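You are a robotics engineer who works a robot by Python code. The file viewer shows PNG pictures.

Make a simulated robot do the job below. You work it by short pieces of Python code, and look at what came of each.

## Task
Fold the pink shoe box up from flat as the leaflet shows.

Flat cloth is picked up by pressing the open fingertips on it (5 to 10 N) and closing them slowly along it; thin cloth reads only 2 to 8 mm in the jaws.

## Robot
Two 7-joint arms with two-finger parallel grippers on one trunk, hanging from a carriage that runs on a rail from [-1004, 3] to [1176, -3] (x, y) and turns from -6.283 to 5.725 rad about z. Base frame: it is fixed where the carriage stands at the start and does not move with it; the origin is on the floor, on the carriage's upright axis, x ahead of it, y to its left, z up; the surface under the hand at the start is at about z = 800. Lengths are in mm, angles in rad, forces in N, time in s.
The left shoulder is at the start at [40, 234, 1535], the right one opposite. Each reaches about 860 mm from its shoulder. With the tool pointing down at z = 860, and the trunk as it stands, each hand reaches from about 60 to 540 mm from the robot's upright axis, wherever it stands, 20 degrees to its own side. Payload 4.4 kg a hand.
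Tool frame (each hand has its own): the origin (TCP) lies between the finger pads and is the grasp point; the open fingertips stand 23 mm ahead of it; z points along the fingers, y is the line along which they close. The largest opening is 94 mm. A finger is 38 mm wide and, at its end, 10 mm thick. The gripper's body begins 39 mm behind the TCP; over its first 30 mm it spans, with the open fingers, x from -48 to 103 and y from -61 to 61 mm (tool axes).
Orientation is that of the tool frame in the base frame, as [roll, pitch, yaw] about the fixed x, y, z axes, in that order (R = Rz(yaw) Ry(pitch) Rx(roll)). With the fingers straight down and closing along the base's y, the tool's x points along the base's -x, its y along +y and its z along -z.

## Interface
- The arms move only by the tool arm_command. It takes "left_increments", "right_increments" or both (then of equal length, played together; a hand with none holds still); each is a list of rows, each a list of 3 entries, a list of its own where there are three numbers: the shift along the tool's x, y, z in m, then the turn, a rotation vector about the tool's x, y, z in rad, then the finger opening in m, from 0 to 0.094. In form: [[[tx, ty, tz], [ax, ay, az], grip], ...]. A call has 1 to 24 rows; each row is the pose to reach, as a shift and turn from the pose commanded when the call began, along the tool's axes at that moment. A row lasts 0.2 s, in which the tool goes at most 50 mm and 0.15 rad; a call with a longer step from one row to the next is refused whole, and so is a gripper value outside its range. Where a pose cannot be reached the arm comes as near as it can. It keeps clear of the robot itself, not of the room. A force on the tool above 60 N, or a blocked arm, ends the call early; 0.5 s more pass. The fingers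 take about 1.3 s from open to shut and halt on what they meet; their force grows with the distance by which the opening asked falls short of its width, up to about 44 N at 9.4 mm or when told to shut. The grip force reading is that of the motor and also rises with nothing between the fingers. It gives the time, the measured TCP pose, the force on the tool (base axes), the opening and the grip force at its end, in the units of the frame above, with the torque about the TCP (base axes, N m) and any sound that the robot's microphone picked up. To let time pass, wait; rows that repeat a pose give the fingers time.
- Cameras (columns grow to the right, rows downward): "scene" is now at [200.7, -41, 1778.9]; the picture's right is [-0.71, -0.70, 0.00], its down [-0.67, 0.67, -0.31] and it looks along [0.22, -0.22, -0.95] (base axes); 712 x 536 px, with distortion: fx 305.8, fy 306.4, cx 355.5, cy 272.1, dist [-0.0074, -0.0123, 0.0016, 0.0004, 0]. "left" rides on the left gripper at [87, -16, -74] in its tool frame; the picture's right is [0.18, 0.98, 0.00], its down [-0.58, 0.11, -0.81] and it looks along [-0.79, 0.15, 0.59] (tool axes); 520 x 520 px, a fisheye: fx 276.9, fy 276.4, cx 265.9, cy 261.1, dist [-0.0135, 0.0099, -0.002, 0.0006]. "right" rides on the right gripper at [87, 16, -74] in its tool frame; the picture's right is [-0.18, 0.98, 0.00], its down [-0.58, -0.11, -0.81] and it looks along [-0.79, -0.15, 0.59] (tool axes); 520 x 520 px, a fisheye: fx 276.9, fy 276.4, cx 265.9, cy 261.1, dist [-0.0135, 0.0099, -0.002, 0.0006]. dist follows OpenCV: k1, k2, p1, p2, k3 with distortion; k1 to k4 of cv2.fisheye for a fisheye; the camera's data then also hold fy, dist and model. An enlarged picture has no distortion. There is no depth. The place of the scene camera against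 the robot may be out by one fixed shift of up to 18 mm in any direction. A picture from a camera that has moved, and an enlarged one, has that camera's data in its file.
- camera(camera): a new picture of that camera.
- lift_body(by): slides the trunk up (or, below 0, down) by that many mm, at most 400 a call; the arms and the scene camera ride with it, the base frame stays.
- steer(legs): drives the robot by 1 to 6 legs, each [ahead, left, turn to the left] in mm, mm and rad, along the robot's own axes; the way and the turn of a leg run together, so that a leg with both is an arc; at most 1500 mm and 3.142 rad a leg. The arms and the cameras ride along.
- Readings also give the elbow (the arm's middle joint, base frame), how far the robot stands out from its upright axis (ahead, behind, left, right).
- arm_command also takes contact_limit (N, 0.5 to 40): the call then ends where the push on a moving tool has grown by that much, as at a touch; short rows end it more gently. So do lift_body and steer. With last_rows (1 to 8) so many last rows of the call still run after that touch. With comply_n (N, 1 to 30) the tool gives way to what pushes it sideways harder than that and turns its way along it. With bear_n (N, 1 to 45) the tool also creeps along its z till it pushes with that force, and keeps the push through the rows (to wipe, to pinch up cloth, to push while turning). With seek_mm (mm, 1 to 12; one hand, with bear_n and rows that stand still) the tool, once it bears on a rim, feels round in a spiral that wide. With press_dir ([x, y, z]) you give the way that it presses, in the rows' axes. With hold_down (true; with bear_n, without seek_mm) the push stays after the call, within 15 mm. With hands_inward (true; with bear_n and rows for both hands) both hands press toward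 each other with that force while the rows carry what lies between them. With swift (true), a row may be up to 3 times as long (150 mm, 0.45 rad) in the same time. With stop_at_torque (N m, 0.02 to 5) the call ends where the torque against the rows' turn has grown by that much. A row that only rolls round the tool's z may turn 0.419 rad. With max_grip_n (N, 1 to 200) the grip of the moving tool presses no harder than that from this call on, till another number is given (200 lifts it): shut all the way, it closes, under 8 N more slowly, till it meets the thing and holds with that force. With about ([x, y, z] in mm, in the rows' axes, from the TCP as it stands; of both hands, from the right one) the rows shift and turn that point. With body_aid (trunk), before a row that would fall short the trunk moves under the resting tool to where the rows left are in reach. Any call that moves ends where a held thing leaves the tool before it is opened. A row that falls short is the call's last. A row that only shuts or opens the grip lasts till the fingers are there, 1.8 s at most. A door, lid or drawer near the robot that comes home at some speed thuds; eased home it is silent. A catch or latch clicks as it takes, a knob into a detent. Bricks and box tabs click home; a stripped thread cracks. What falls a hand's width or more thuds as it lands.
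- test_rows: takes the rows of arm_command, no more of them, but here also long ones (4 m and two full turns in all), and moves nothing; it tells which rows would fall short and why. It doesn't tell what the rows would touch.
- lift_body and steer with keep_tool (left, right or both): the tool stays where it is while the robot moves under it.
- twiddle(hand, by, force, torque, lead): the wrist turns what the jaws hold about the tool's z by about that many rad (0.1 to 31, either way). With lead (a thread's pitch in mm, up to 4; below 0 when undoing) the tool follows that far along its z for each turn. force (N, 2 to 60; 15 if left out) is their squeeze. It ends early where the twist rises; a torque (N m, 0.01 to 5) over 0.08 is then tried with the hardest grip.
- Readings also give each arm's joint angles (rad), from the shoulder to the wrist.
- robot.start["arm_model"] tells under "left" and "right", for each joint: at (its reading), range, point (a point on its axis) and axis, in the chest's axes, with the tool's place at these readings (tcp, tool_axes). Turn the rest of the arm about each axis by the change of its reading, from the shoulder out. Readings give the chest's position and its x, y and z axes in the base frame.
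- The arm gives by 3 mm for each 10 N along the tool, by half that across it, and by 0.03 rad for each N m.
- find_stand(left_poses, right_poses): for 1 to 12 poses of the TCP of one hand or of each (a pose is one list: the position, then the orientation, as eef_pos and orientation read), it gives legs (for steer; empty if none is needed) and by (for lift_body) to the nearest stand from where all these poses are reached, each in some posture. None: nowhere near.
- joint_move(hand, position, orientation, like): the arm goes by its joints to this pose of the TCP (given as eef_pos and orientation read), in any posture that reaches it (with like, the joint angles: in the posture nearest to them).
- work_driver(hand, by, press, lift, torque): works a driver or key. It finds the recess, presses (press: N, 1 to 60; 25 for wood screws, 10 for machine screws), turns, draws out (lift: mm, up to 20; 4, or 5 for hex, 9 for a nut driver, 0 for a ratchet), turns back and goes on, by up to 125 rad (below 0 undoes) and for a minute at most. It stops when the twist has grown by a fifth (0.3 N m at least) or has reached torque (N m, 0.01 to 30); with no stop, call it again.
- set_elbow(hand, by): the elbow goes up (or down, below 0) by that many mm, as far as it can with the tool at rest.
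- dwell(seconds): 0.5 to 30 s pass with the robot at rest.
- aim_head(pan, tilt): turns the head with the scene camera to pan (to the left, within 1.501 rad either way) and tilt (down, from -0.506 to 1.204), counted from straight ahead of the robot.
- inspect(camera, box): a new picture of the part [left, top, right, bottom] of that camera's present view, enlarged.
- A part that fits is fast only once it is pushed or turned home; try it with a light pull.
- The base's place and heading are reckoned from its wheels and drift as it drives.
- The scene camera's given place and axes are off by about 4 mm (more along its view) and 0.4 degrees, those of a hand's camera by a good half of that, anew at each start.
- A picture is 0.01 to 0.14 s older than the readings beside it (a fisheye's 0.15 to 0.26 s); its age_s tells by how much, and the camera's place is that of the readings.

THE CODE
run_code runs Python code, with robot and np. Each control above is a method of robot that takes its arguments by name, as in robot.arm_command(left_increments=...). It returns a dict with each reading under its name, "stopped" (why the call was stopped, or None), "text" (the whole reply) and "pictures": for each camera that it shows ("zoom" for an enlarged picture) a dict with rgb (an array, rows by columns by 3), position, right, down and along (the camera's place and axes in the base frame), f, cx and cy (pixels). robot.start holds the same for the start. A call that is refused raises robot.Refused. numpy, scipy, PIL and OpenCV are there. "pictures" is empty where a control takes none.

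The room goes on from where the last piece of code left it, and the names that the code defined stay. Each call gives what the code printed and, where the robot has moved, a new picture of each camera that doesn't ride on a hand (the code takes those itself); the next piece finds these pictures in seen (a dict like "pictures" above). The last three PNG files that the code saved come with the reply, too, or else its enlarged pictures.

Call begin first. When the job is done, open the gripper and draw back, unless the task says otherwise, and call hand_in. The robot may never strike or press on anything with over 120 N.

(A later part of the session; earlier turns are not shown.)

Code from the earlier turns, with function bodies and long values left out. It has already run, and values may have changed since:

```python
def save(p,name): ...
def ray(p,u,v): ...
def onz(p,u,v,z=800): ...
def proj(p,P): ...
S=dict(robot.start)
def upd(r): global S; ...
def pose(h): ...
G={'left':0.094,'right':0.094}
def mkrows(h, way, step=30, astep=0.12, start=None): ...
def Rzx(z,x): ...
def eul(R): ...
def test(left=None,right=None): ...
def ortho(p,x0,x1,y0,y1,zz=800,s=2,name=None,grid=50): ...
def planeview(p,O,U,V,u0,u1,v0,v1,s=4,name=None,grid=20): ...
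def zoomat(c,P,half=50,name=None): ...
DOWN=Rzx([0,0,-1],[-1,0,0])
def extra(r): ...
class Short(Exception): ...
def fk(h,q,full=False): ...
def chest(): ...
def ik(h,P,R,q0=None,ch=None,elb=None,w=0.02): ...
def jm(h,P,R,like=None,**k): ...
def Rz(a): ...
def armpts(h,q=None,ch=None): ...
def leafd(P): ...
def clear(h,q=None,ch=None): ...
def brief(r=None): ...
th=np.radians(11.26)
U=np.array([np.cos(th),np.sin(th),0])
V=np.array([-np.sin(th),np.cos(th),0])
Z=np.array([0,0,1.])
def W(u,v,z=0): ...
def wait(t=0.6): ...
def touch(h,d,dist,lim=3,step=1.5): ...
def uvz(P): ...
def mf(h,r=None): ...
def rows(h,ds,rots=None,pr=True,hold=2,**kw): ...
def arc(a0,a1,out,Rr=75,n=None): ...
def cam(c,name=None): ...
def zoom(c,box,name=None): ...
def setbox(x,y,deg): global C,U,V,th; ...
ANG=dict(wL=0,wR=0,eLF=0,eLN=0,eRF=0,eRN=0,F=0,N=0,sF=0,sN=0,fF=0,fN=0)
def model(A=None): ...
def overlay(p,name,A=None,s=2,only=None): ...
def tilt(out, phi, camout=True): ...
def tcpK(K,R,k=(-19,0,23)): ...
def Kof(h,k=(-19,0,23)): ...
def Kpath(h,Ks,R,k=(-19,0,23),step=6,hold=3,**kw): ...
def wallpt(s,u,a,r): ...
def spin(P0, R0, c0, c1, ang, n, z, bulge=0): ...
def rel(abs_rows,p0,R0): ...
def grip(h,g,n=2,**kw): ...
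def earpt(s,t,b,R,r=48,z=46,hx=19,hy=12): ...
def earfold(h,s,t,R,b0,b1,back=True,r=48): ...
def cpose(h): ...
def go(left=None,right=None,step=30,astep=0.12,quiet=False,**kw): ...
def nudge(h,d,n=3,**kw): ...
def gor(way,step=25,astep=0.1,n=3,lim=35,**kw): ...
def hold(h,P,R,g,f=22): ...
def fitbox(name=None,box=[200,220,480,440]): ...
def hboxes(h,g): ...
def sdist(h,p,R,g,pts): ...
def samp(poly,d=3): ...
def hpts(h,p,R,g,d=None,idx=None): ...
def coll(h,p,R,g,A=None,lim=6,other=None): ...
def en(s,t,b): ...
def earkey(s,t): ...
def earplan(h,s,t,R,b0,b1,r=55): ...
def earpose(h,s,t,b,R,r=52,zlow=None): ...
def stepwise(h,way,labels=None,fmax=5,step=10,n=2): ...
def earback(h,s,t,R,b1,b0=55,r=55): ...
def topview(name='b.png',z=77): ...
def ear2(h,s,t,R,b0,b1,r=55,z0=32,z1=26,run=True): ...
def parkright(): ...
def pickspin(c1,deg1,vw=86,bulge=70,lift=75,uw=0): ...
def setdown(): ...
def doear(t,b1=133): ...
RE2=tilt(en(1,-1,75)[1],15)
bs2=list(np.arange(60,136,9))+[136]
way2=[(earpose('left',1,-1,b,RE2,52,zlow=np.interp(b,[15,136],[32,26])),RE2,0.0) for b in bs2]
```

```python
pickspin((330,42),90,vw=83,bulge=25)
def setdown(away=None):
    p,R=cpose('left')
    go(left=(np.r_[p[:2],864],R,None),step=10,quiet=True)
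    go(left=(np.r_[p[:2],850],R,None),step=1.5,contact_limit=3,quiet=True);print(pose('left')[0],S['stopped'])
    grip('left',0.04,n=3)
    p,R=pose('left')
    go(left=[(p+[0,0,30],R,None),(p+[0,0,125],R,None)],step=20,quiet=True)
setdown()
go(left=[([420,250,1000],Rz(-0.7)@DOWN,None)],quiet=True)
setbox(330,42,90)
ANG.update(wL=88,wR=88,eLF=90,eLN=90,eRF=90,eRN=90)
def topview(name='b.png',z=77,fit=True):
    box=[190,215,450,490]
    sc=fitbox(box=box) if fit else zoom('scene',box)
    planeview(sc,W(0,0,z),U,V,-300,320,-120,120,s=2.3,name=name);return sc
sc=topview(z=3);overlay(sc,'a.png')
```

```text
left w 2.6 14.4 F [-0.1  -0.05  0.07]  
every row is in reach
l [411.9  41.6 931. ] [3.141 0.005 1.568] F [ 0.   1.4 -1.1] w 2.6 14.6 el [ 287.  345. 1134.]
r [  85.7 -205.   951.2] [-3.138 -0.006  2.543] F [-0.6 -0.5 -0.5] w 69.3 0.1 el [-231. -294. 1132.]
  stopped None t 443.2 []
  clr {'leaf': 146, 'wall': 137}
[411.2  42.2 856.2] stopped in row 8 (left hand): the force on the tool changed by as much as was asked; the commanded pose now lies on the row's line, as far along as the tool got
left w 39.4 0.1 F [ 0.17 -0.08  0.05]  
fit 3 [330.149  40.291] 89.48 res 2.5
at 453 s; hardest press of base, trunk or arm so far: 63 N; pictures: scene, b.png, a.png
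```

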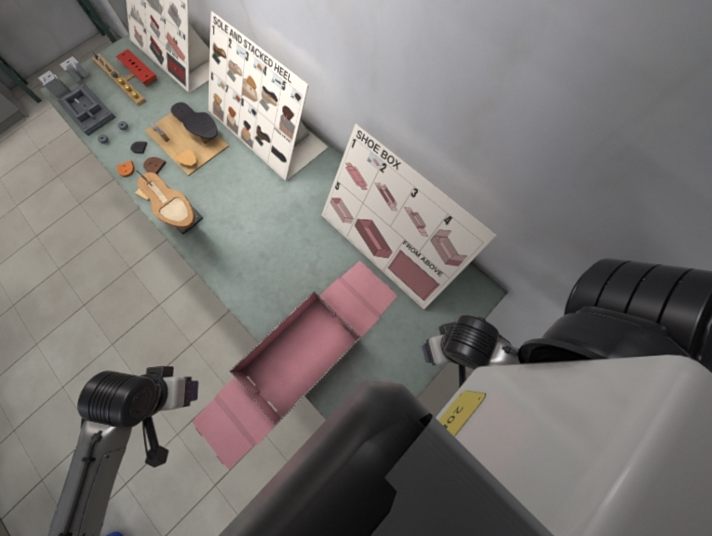

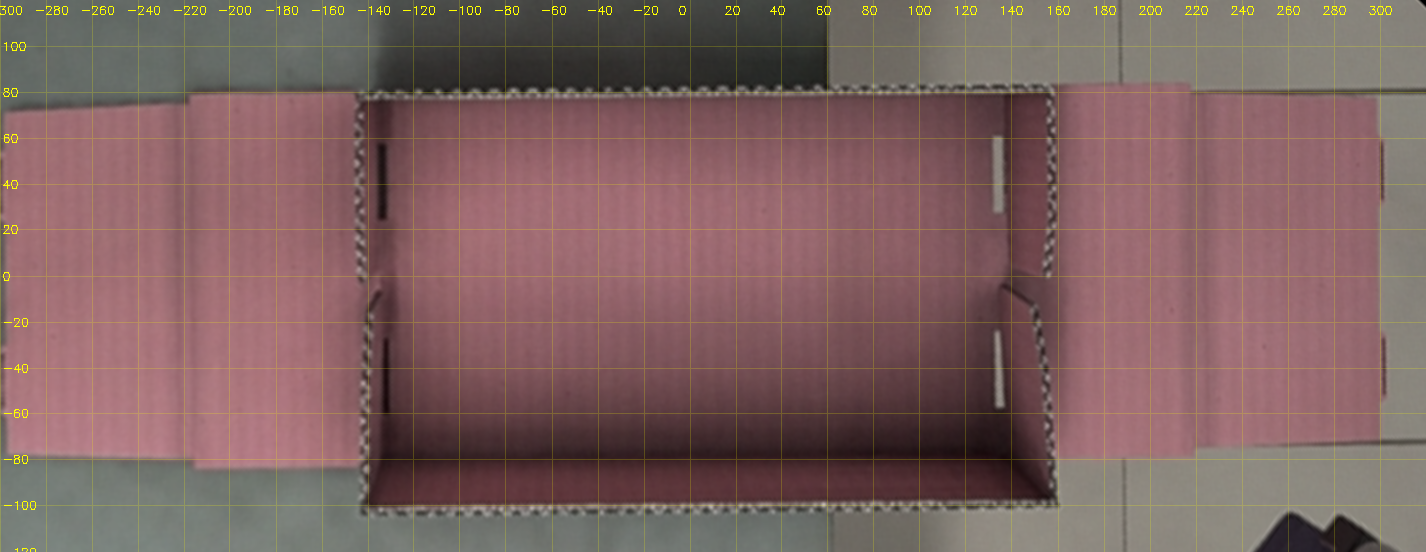

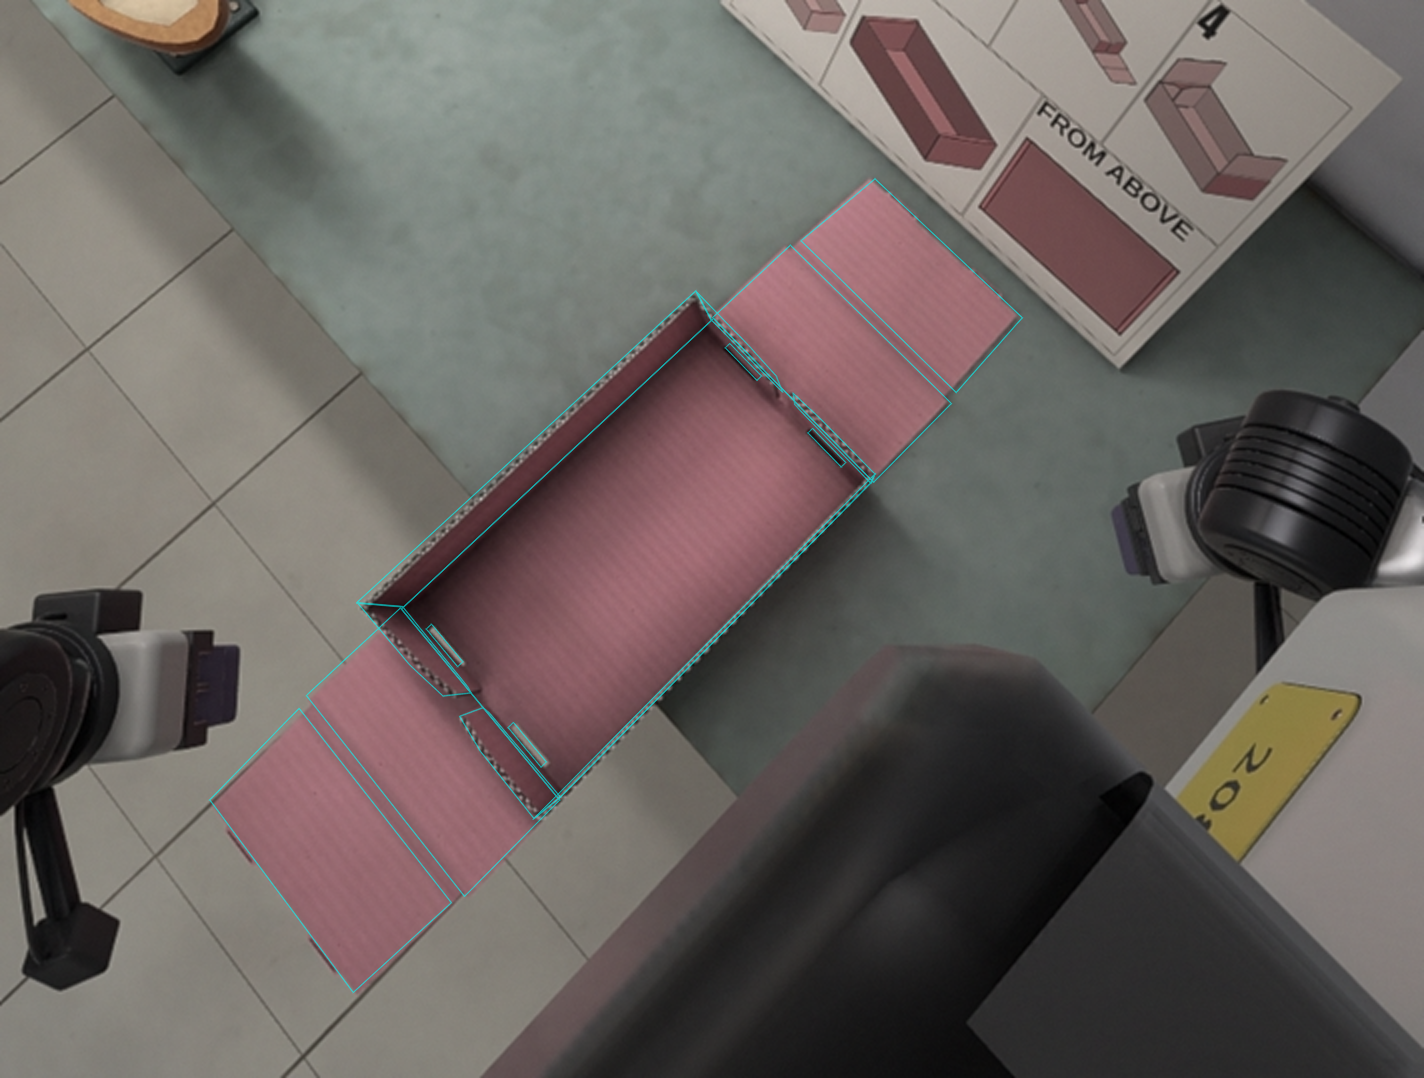

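```python
setbox(329.8,40.4,90.08)
gor([([250,-130,945],DOWN,0.07),(W(-45,0,135),DOWN,0.07),(W(-45,0,45),DOWN,0.07)])
hold('right',W(-45,0,26),DOWN,0.07)
def Rend(phi): return Rzx(-U*np.sin(np.radians(phi))-Z*np.cos(np.radians(phi)),V)
def E(w,z,v=0): return W(141+w,v,z)
GO=0.09;kB=(0,-(GO*500+10.5),23)
def raisepose(gam,r,phi=50):
    R=Rend(phi);a=np.radians(gam)
    K=E(r*np.cos(a)+1.5*np.sin(a),1.5+r*np.sin(a)-1.5*np.cos(a))
    return (tcpK(K,R,kB),R,GO)
gs=[-10,-4,3,10,18,26,34,42,50,58,66,74,80,85,89,92]
rs=np.interp(gs,[0,38,62,90],[147,145,105,100])
wayR=[raisepose(g,r) for g,r in zip(gs,rs)]
pre=[(raisepose(-8,200)[0]+[0,0,100],Rend(50),GO),raisepose(-8,200)]
for g,w in zip([-8,-8]+gs,pre+wayR):
    print(g,w[0].round(),coll('left',*w,dict(F=min(90,max(0,g))),other=('right',*pose('right'),G['right'])))
print(test(left=pre+wayR))
```

```text
l [ 421.9  247.7 1000.7] [-3.137  0.002  2.444] F [-0.5  0.4 -0.6] w 39.4 0.1 el [ 211.  499. 1183.]
r [329.9  -5.2 846. ] [3.139 0.004 3.141] F [1.  0.8 0.7] w 69.3 0.1 el [  57. -186. 1019.]
  stopped None t 459.2 []
  clr {'leaf': 150, 'wall': 208}
l [ 420.7  246.5 1000.4] [-3.137  0.002  2.444] F [0.3 0.2 0.5] w 39.4 0.0 el [ 211.  499. 1183.]
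r [329.8  -6.1 825.3] [3.141 0.001 3.141] F [-5.7 -2.2 19.9] w 69.7 0.0 el [  58. -186. 1019.]
  stopped None t 463.8 []
  clr {'leaf': 150, 'wall': 208}
-8 [329. 433. 844.] {}
-8 [329. 433. 744.] {}
-10 [329. 379. 747.] {}
-4 [329. 381. 762.] {'fF:tip': -0.5, 'fF:fing': 4.4}
3 [329. 381. 780.] {'fF:tip': -6.6}
10 [329. 379. 798.] {'fF:tip': -6.5}
18 [329. 374. 817.] {'fF:tip': -5.1}
26 [329. 366. 836.] {'fF:tip': -3.5}
34 [329. 356. 854.] {'fF:tip': -1.7}
42 [329. 338. 865.] {'fF:tip': -0.3, 'fF:fing': 1.0}
50 [329. 316. 869.] {'fF:tip': -0.4, 'fF:fing': 1.7}
58 [329. 295. 868.] {'fF:tip': -0.3, 'fF:fing': 4.8}
66 [329. 278. 868.] {'fF:tip': -0.5}
74 [329. 264. 872.] {'fF:tip': -0.5}
80 [330. 254. 874.] {'fF:tip': -0.2}
85 [330. 245. 874.] {'fF:tip': -0.5}
89 [330. 238. 874.] {'fF:tip': -0.3}
92 [330. 233. 874.] {'fF:tip': -2.8}
every row is in reach
at 464 s; hardest press of base, trunk or arm so far: 63 N; pictures: scene
```

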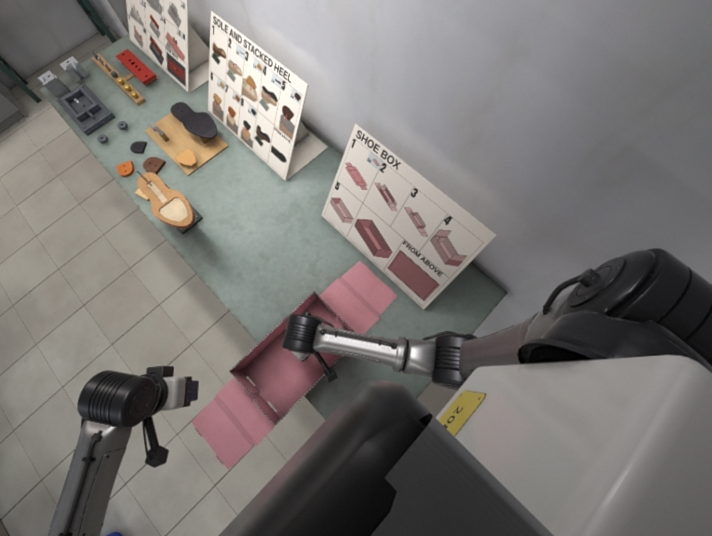

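```python
go(left=[([380,400,980],Rend(25),GO)]+pre,step=25)
pl=cam('left');overlay(pl,'a.png')
ok=stepwise('left',wayR[:10],gs[:10],n=3)
pl=cam('left');overlay(pl,'b.png',dict(F=50))
```

```text
l [328.8 432.6 745. ] [-2.271  0.006 -3.141] F [ 0.5 -0.4  0.7] w 89.6 0.1 el [ 152.  440. 1099.]
r [329.4  -6.1 825.5] [-3.141  0.001  3.14 ] F [-5.8 -4.1 22.3] w 69.8 0.0 el [  58. -186. 1019.]
  stopped None t 467.6 []
  clr {'leaf': 150, 'wall': 208}
-10 err [-0.002 -1.373 -0.065] F [-0.1 -0.3  0.2]  
-4 err [ 1.97   0.521 -0.418] F [-0.1  0.1 -0.3]  
3 err [-0.413  0.124 -0.656] F [ 0.2  0.2 -0.1]  
10 err [-0.204 -0.873  0.074] F [ 0.  -0.5  0. ]  
18 err [ 1.738 -0.568  0.125] F [-0.2  0.1 -0.8]  
26 err [-0.643  0.646 -0.361] F [ 0.3  0.  -1.1]  
34 err [-0.818 -0.339  1.374] F [ 0.3 -0.4 -0.8]  
42 err [ 1.002  0.682 -0.417] F [1.9 0.2 0.5]  
50 err [-1.188  2.117 -0.76 ] F [ 2.4 -0.1  0.6]  
58 err [ 0.761  0.443 -0.472] F [2.1 0.1 0.7]
at 479 s; hardest press of base, trunk or arm so far: 63 N; pictures: scene, a.png, b.png
```

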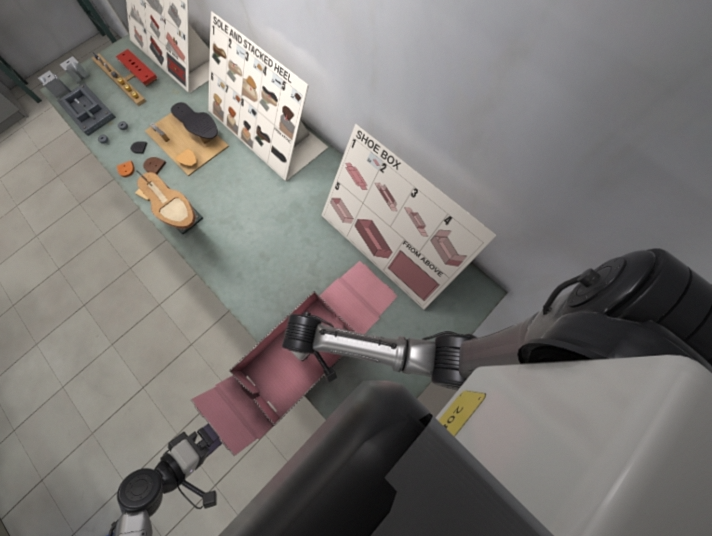

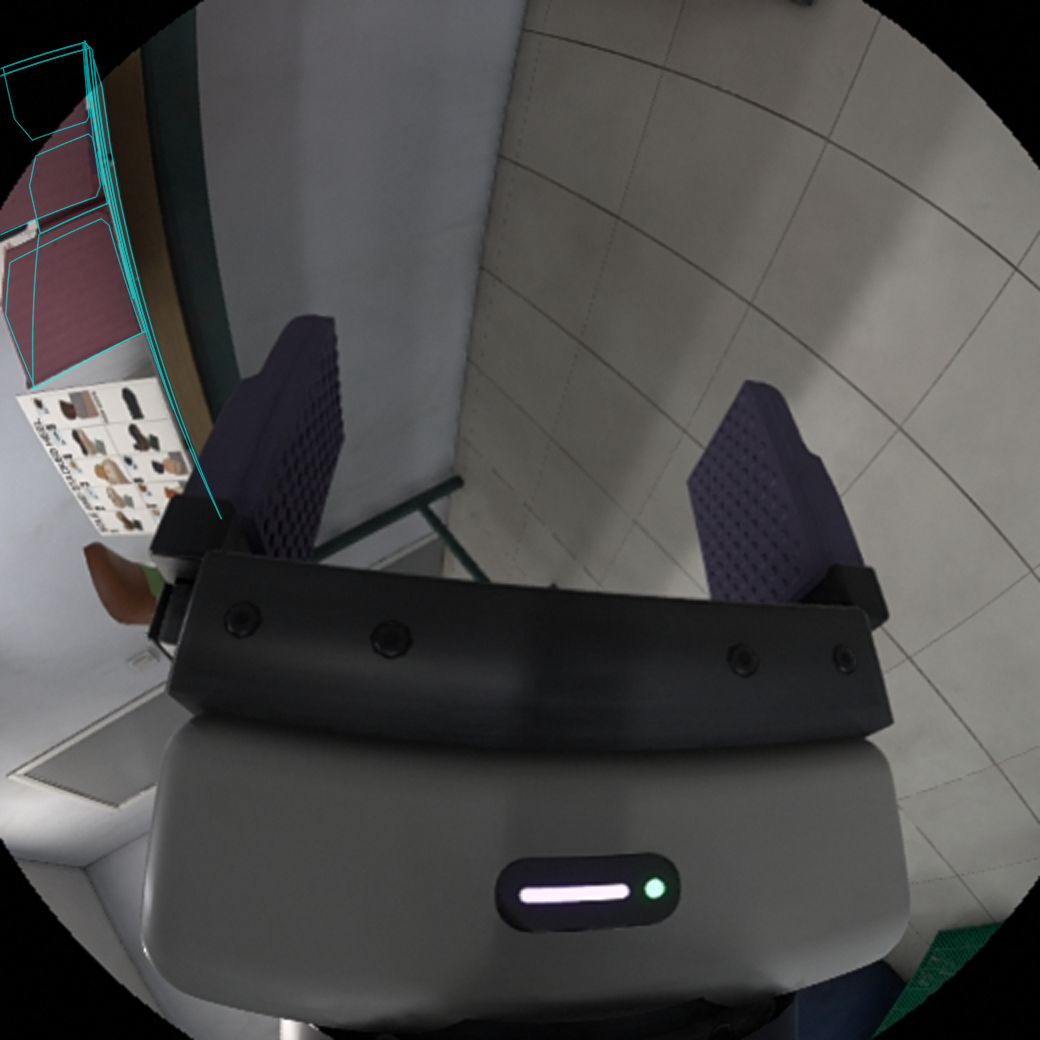

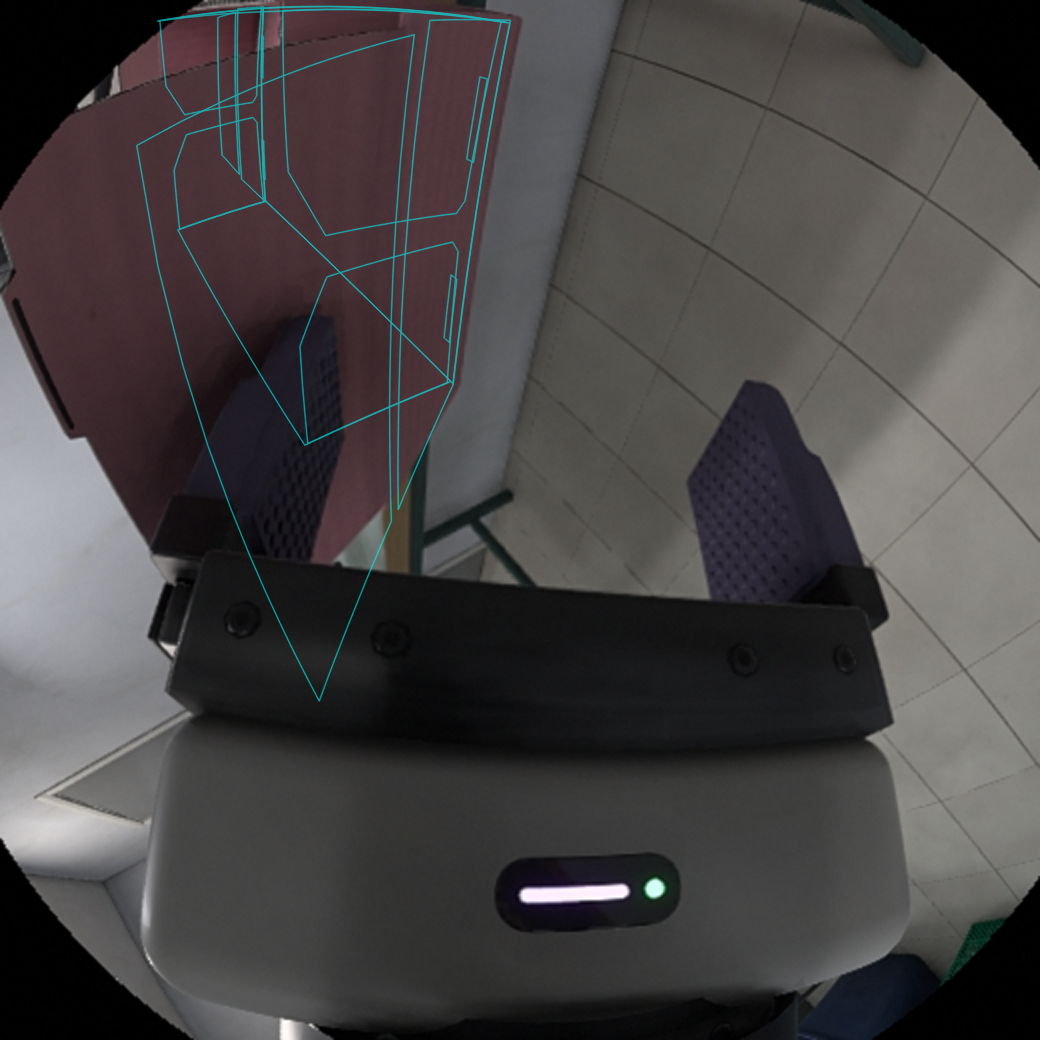

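```python
gs2=[62,66,70,75,80,84,87,90,92]
wayR2=[raisepose(g,r) for g,r in zip(gs2,np.interp(gs2,[58,72,90],[110,70,68]))]
ok=stepwise('left',wayR2,gs2,n=4,fmax=6)
ANG.update(F=90)
sc=topview('b.png',fit=False);overlay(sc,'a.png')
```

```text
62 err [2.207 0.959 0.702] F [ 2.2 -0.6  0.8]  
66 err [ 1.092 -0.024  0.632] F [2.3 0.2 0.3]  
70 err [1.203 1.389 1.596] F [3.  0.7 4.6]  
75 err [ 0.926 -0.2    0.427] F [ 1.6 -0.5  0.5]  
80 err [ 1.527 -0.992  0.831] F [1.6 0.8 0.8]  
84 err [-0.464 -0.883  0.598] F [ 1.4 -0.   0.7]  
87 err [ 1.331 -1.08  -0.63 ] F [1.6 0.6 1.4]  
90 err [ 1.505 -0.975 -0.469] F [ 4.7 -0.5  0.6]  
92 err [ 3.579 -0.875 -0.28 ] F [ 6.9 -0.7 -1.1]
at 487 s; hardest press of base, trunk or arm so far: 63 N; pictures: scene, b.png, a.png
```

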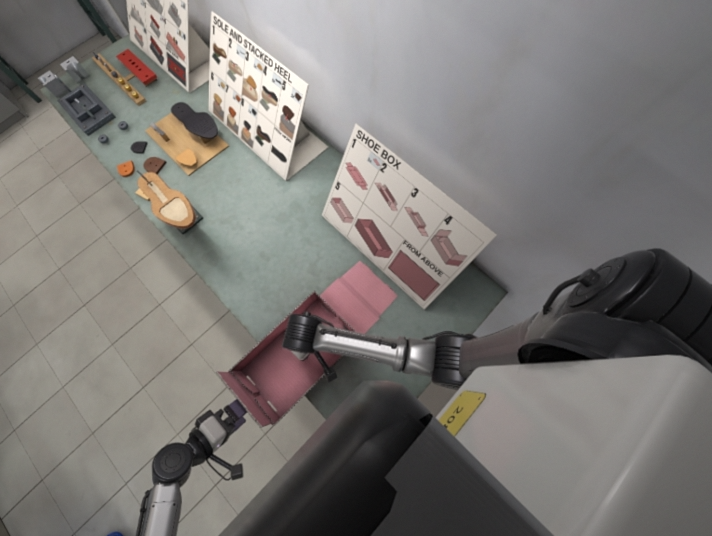

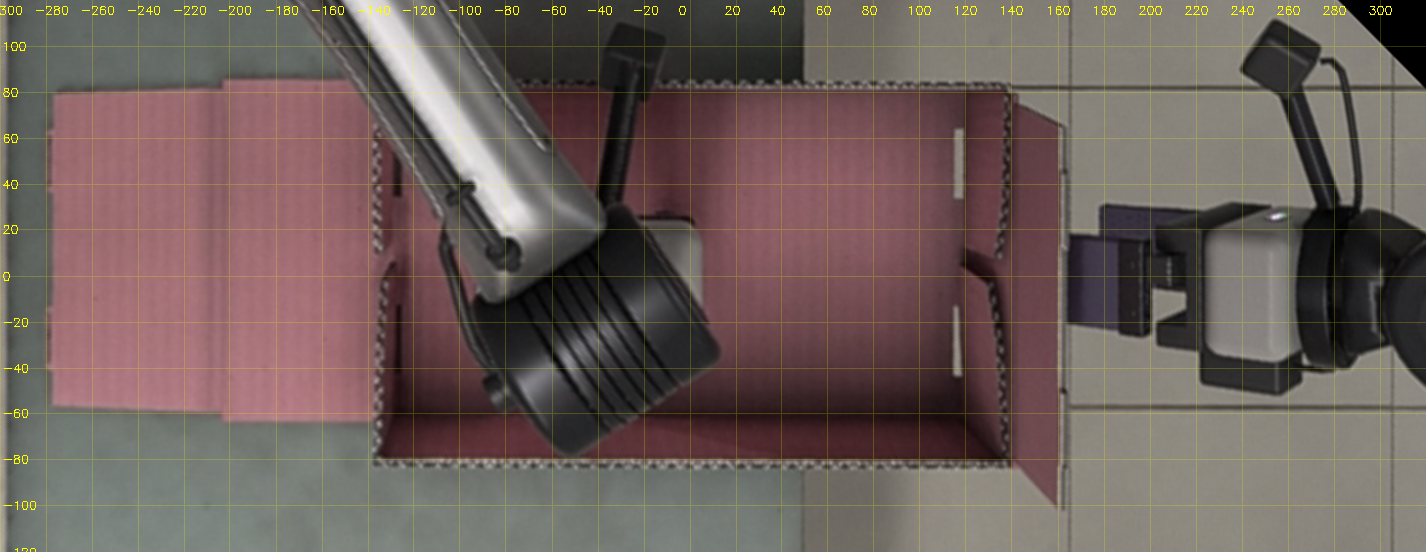

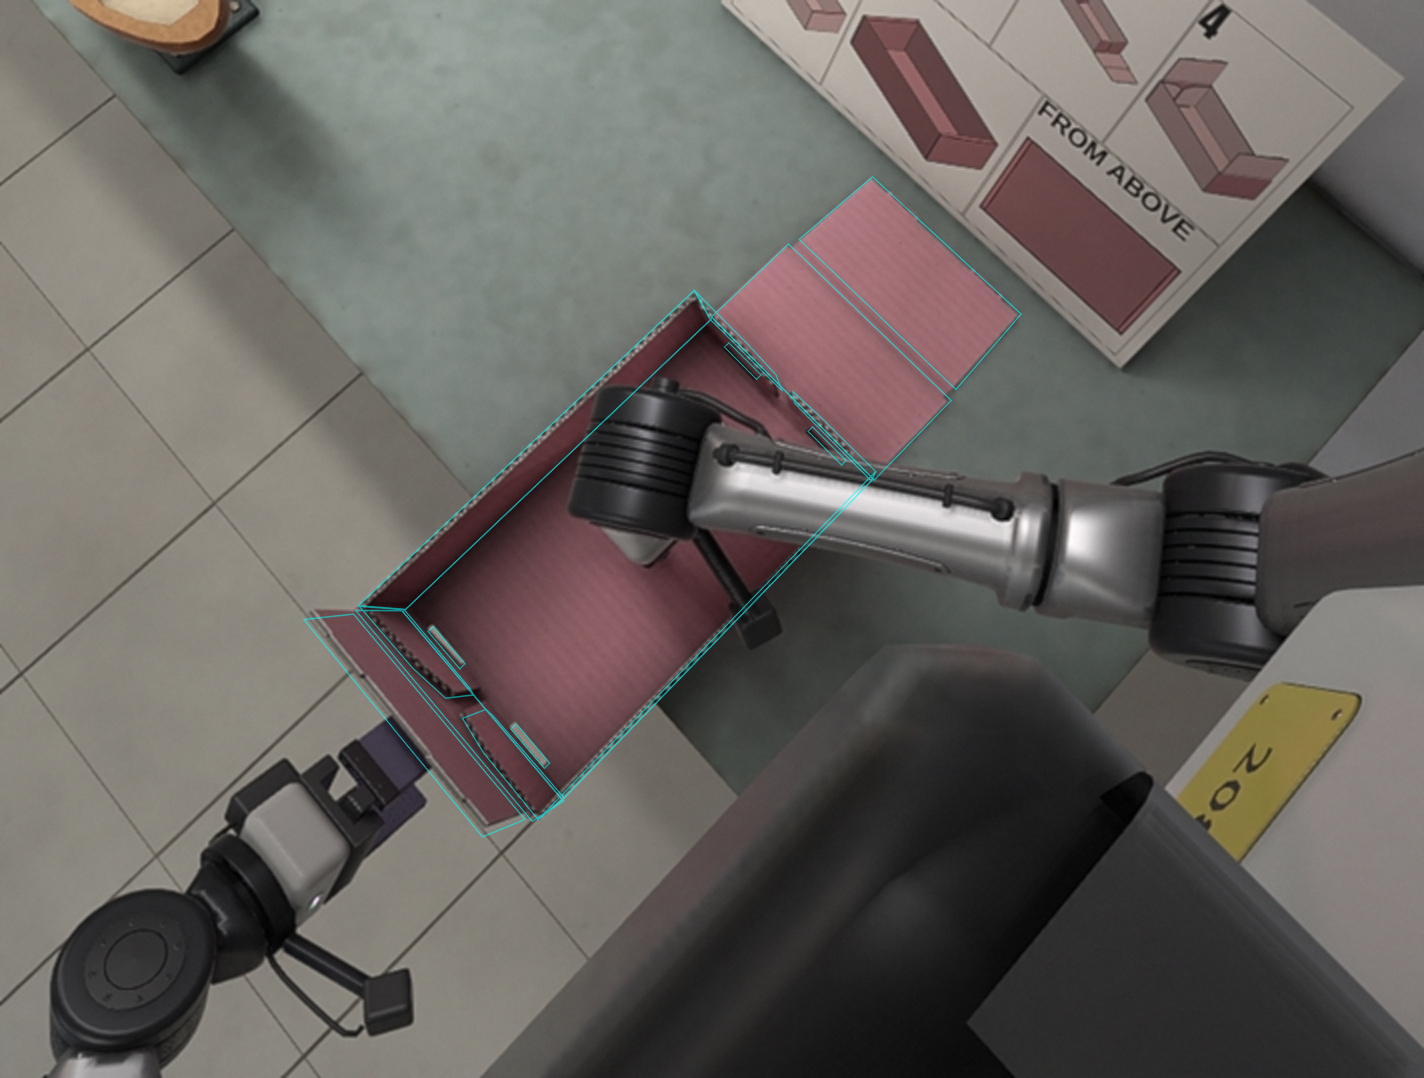

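```python
back=[raisepose(g,68) for g in (85,75,65,55,45)]
go(left=back+[(back[-1][0]+[0,70,0],Rend(50),GO),(back[-1][0]+[0,120,100],Rend(30),GO)],step=10,quiet=True)
parkright()
sc=topview('b.png',fit=False)
for gam in (55,60,65): print(gam,proj(sc,model(dict(F=gam))['fF'][1]).round(),proj(sc,model(dict(F=gam))['F'][1]).round())
overlay(sc,'a.png',dict(F=60))
```

```text
l [329.5 404.  920.5] [-2.616  0.002 -3.14 ] F [1.8 0.4 0.5] w 89.8 0.0 el [  76.  580. 1247.]
r [  86.5 -204.9  948.9] [ 3.141 -0.001  2.539] F [-0.5 -0.2 -0.1] w 69.8 0.0 el [-232. -287. 1135.]
  stopped None t 500.9 []
  clr {'leaf': 144, 'wall': 140}
55 [[180. 483.]] [[239. 439.]]
60 [[187. 476.]] [[242. 435.]]
65 [[194. 468.]] [[245. 432.]]
at 501 s; hardest press of base, trunk or arm so far: 63 N; pictures: scene, b.png, a.png
```

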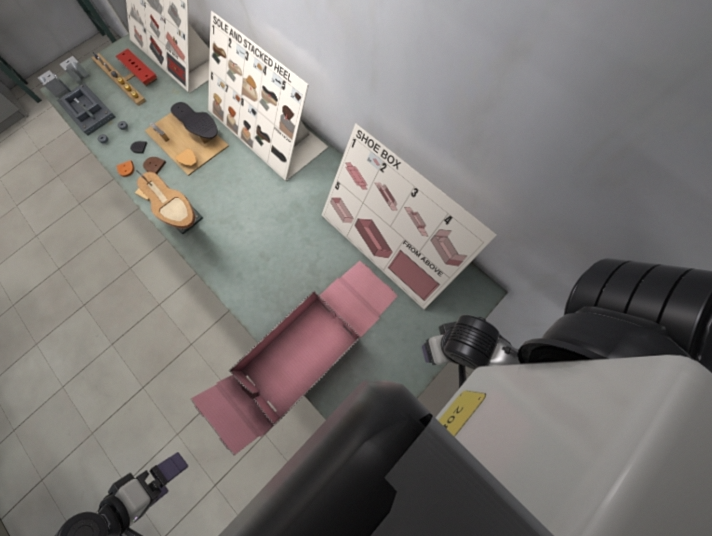

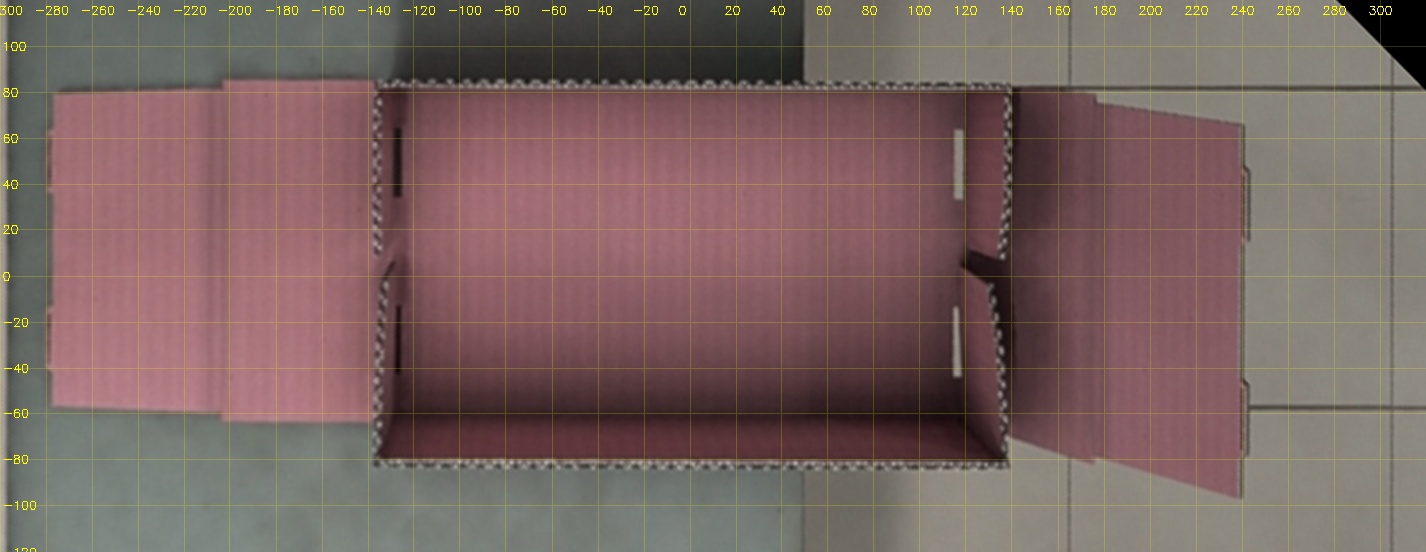

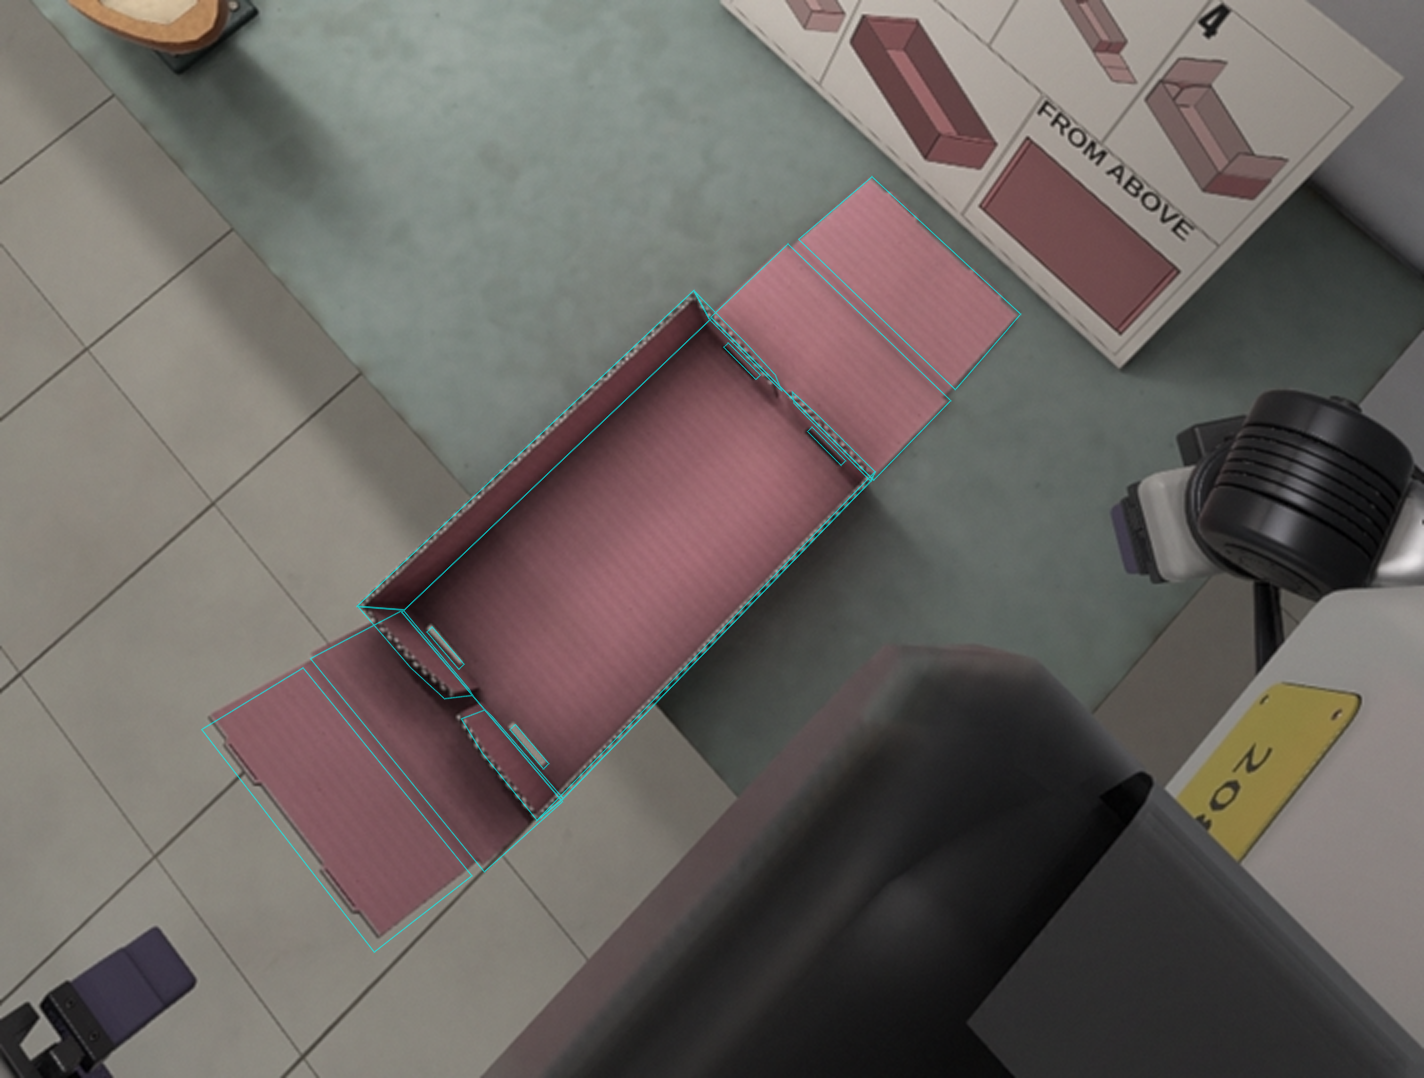

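```python
ANG.update(F=60,fF=5)
def armclr(h,dz=0,A=None):
    pts,t,RT=armpts(h)
    P=np.array([pts[3]+(pts[5]-pts[3])*s for s in np.linspace(0,1,12)]);r=np.linspace(70,52,12)
    Q=np.concatenate([samp(p,10) for k,p in model(A).items() if not k.startswith('slot')])+[0,0,dz]
    return round(float((np.linalg.norm(P[:,None]-Q[None],axis=2).min(1)-r).min()))
Rp=Rz(th)@DOWN
w=[([300,400,1010],DOWN,0.05),([250,200,1020],Rz(0.8)@DOWN,0.05),(W(0,83,170),Rp,0.05)]
print(test(left=w))
go(left=w)
print(S['left_joint angles'],armclr('left'),armclr('left',dz=114))
```

```text
every row is in reach
l [245.   41.7 967.6] [ 3.138  0.006 -1.572] F [1.2 0.  0.1] w 49.5 0.0 el [ 102.  318. 1028.]
r [  86.  -204.4  950.2] [-3.14  -0.001  2.542] F [-0.5  0.6  0.6] w 69.8 0.0 el [-229. -287. 1133.]
  stopped None t 505.1 []
  clr {'leaf': 145, 'wall': 141}
[0.124, 0.291, -0.998, 2.168, 0.286, -1.979, 2.688] 98 44
at 505 s; hardest press of base, trunk or arm so far: 63 N; pictures: scene
```

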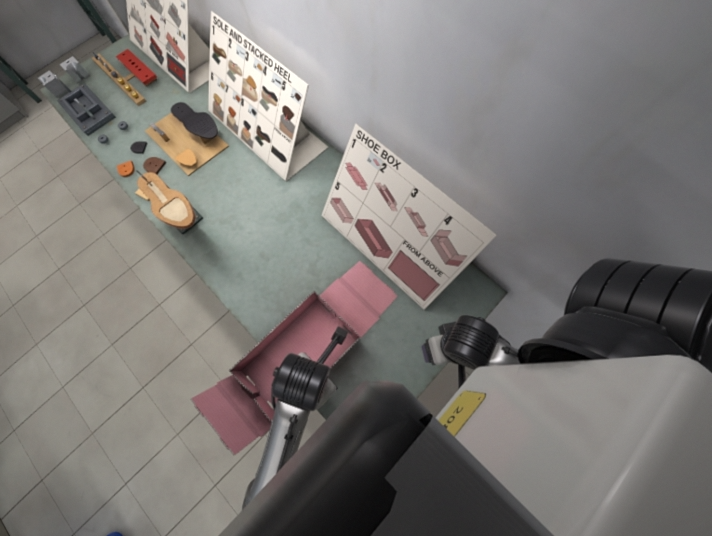

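```python
pickspin((330,28),90,vw=83,bulge=25,uw=-4)
setdown()
go(left=[([420,250,1000],Rz(-0.7)@DOWN,None)],quiet=True)
setbox(330,28,90)
ANG.update(F=0,fF=0,N=60,fN=5)
sc=topview(z=3,fit=False);overlay(sc,'a.png')
```

```text
left w 2.7 15.0 F [ 0.14 -0.03 -0.06]  
every row is in reach
l [410.4  33.5 931. ] [3.141 0.001 1.574] F [ 0.  -0.5 -1.1] w 2.7 15.1 el [ 324.  338. 1168.]
r [  85.6 -204.6  950.2] [-3.14  -0.001  2.542] F [ 1.   0.3 -1. ] w 69.8 0.0 el [-226. -287. 1133.]
  stopped None t 524.0 []
  clr {'leaf': 144, 'wall': 141}
[409.7  32.9 855.8] stopped in row 8 (left hand): the force on the tool changed by as much as was asked; the commanded pose now lies on the row's line, as far along as the tool got
left w 39.5 0.0 F [-0.22 -0.14  0.08]
at 533 s; hardest press of base, trunk or arm so far: 63 N; pictures: scene, b.png, a.png
```

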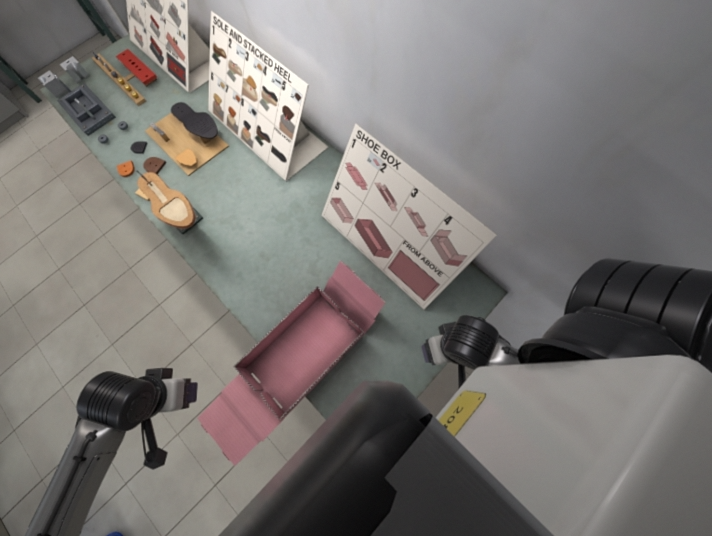

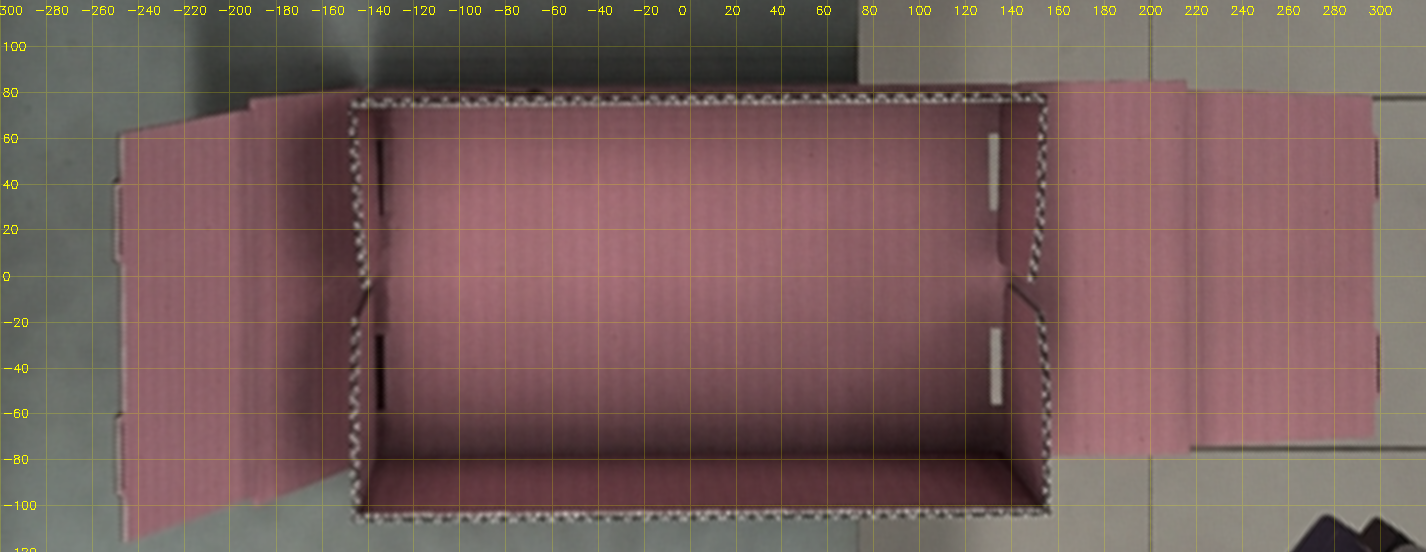

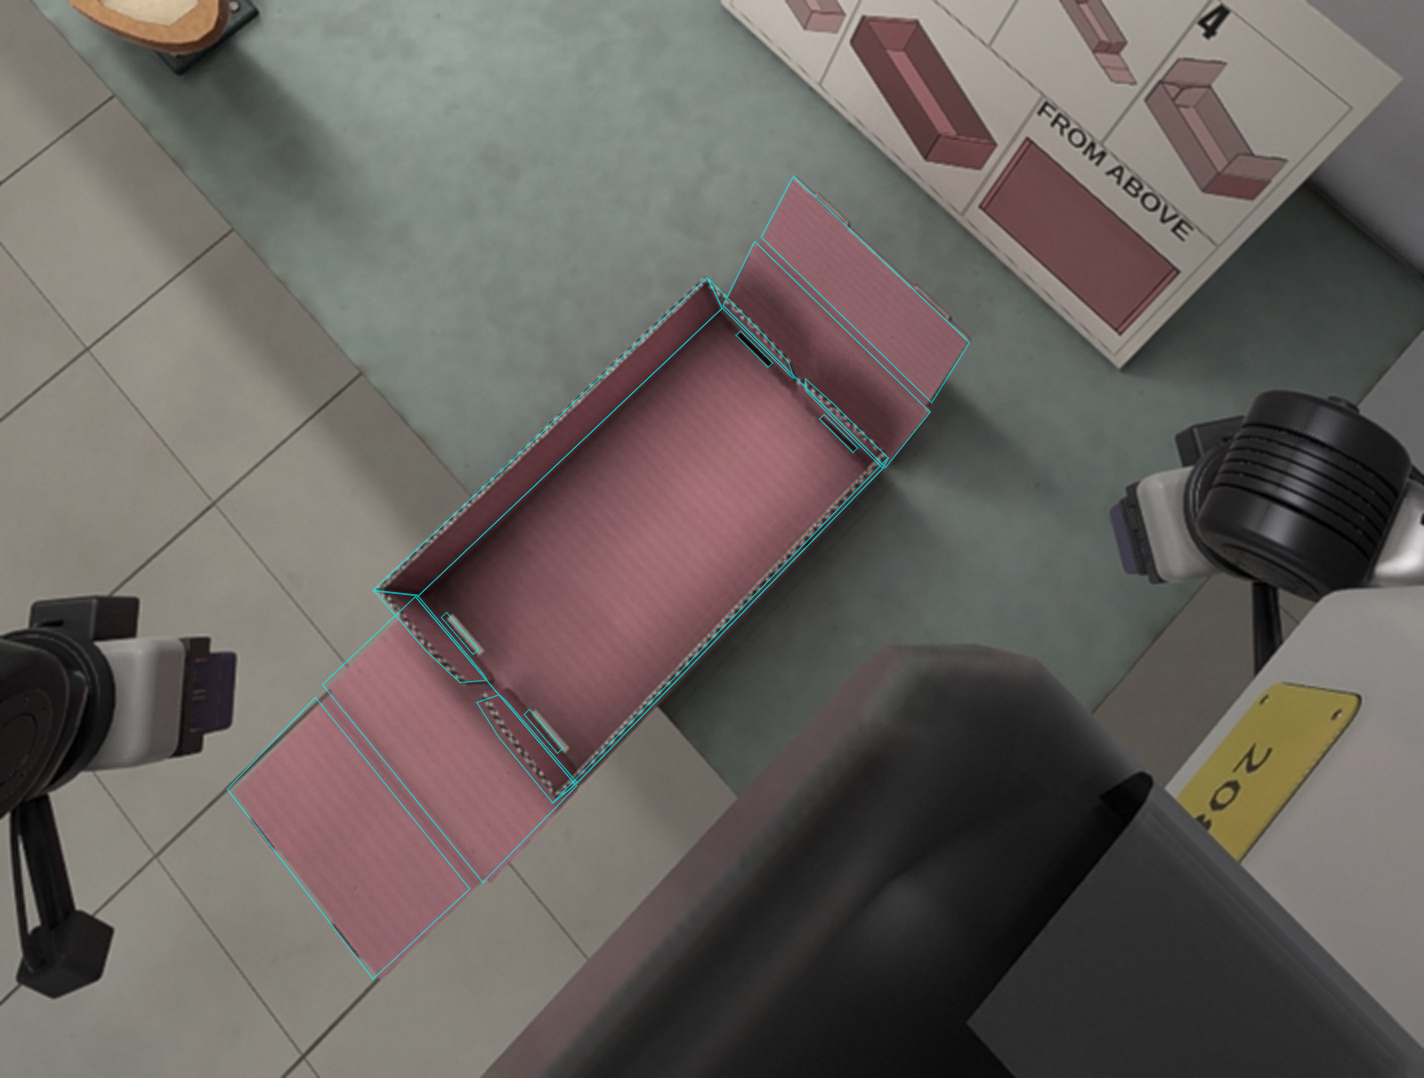

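```python
setbox(328.4,26.8,90.6)
RHo=Rz(th-np.pi/2)@DOWN
def placeholder(u=-40):
    RHo=Rz(th-np.pi/2)@DOWN
    pts=[([120,-100,965],Rz(-0.3)@DOWN,0.07),([200,-20,950],DOWN,0.07),(W(u,0,135),RHo,0.07),(W(u,0,45),RHo,0.07)]
    for w in mkrows('right',pts,step=25):
        c=coll('right',*w,lim=12)
        if c: print(w[0].round(),c)
    gor(pts);print('arm',armclr('right'))
    hold('right',W(u,0,26),RHo,0.07);print('arm',armclr('right'))
placeholder()
def raiseend():
    wayR=[raisepose(g,r) for g,r in zip(gs,rs)][:10]
    pre=[(raisepose(-8,200)[0]+[0,0,100],Rend(50),GO),raisepose(-8,200)]
    go(left=[([380,400,980],Rend(25),GO)]+pre,step=25,quiet=True)
    if not stepwise('left',wayR,gs[:10],n=3): return False
    gs2=[62,66,70,75,80,84,87,90]
    wayR2=[raisepose(g,r) for g,r in zip(gs2,np.interp(gs2,[58,72,90],[110,70,68]))]
    return stepwise('left',wayR2,gs2,n=4,fmax=7)
print(raiseend());ANG.update(F=90)
sc=topview('b.png',fit=False);overlay(sc,'a.png')
```

```text
l [421.  251.2 998.8] [3.14 0.   2.44] F [-0.3  0.3 -0.8] w 39.5 0.1 el [ 234.  509. 1227.]
r [331.3 -12.4 843.2] [-3.14   0.003 -3.132] F [-0.5  0.7 -0.3] w 69.8 0.1 el [  41. -168. 1020.]
  stopped None t 540.5 []
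  clr {'leaf': 174, 'wall': 208}
arm 76
l [421.4 250.8 999.1] [3.14 0.   2.44] F [0.3 0.  1. ] w 39.5 0.0 el [ 233.  512. 1229.]
r [331.1 -15.3 825.1] [ 3.142  0.003 -3.132] F [-3.4 -2.1 22.3] w 70.0 0.2 el [  44. -172. 1022.]
  stopped None t 545.0 []
  clr {'leaf': 172, 'wall': 207}
arm 63
-10 err [-1.176  0.565 -0.065] F [-0.1  0.2 -0.2]  
-4 err [-0.812  0.039 -1.218] F [ 0.5  0.  -0.2]  
3 err [-0.396 -0.167 -0.056] F [ 0.4  0.2 -0.3]  
10 err [0.028 1.152 0.474] F [ 0.5 -0.3 -0.4]  
18 err [-0.332  1.11   0.425] F [ 0.2 -0.4 -0.8]  
26 err [ 1.074 -0.023 -0.561] F [ 0.2 -0.7 -0.8]  
34 err [-0.005 -0.504 -0.126] F [ 0.7  0.6 -0.4]  
42 err [0.418 0.074 0.483] F [ 1.8 -0.4  0.4]  
50 err [ 1.323 -0.102  0.04 ] F [2.1 0.1 0.1]  
58 err [ 0.374  0.028 -0.072] F [1.6 0.  0.2]  
62 err [-0.687 -0.526  1.502] F [ 1.4 -0.2  0.8]  
66 err [-1.002 -0.61  -0.268] F [ 1.5 -0.2  0.6]  
70 err [ 1.409 -0.435 -1.004] F [2.4 0.  1.2]  
75 err [ 0.631 -0.645 -0.473] F [ 1.6 -0.1  1. ]  
80 err [ 1.431 -0.791 -0.169] F [ 1.7 -0.5  0. ]  
84 err [ 1.836 -1.145  0.698] F [ 1.3 -0.9  0.2]  
87 err [ 0.239 -0.39   0.17 ] F [ 1.6 -0.6  1.2]  
90 err [ 1.918  0.13  -0.969] F [ 3.6 -1.  -0.5]  
True
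at 568 s; hardest press of base, trunk or arm so far: 63 N; pictures: scene, b.png, a.png
```

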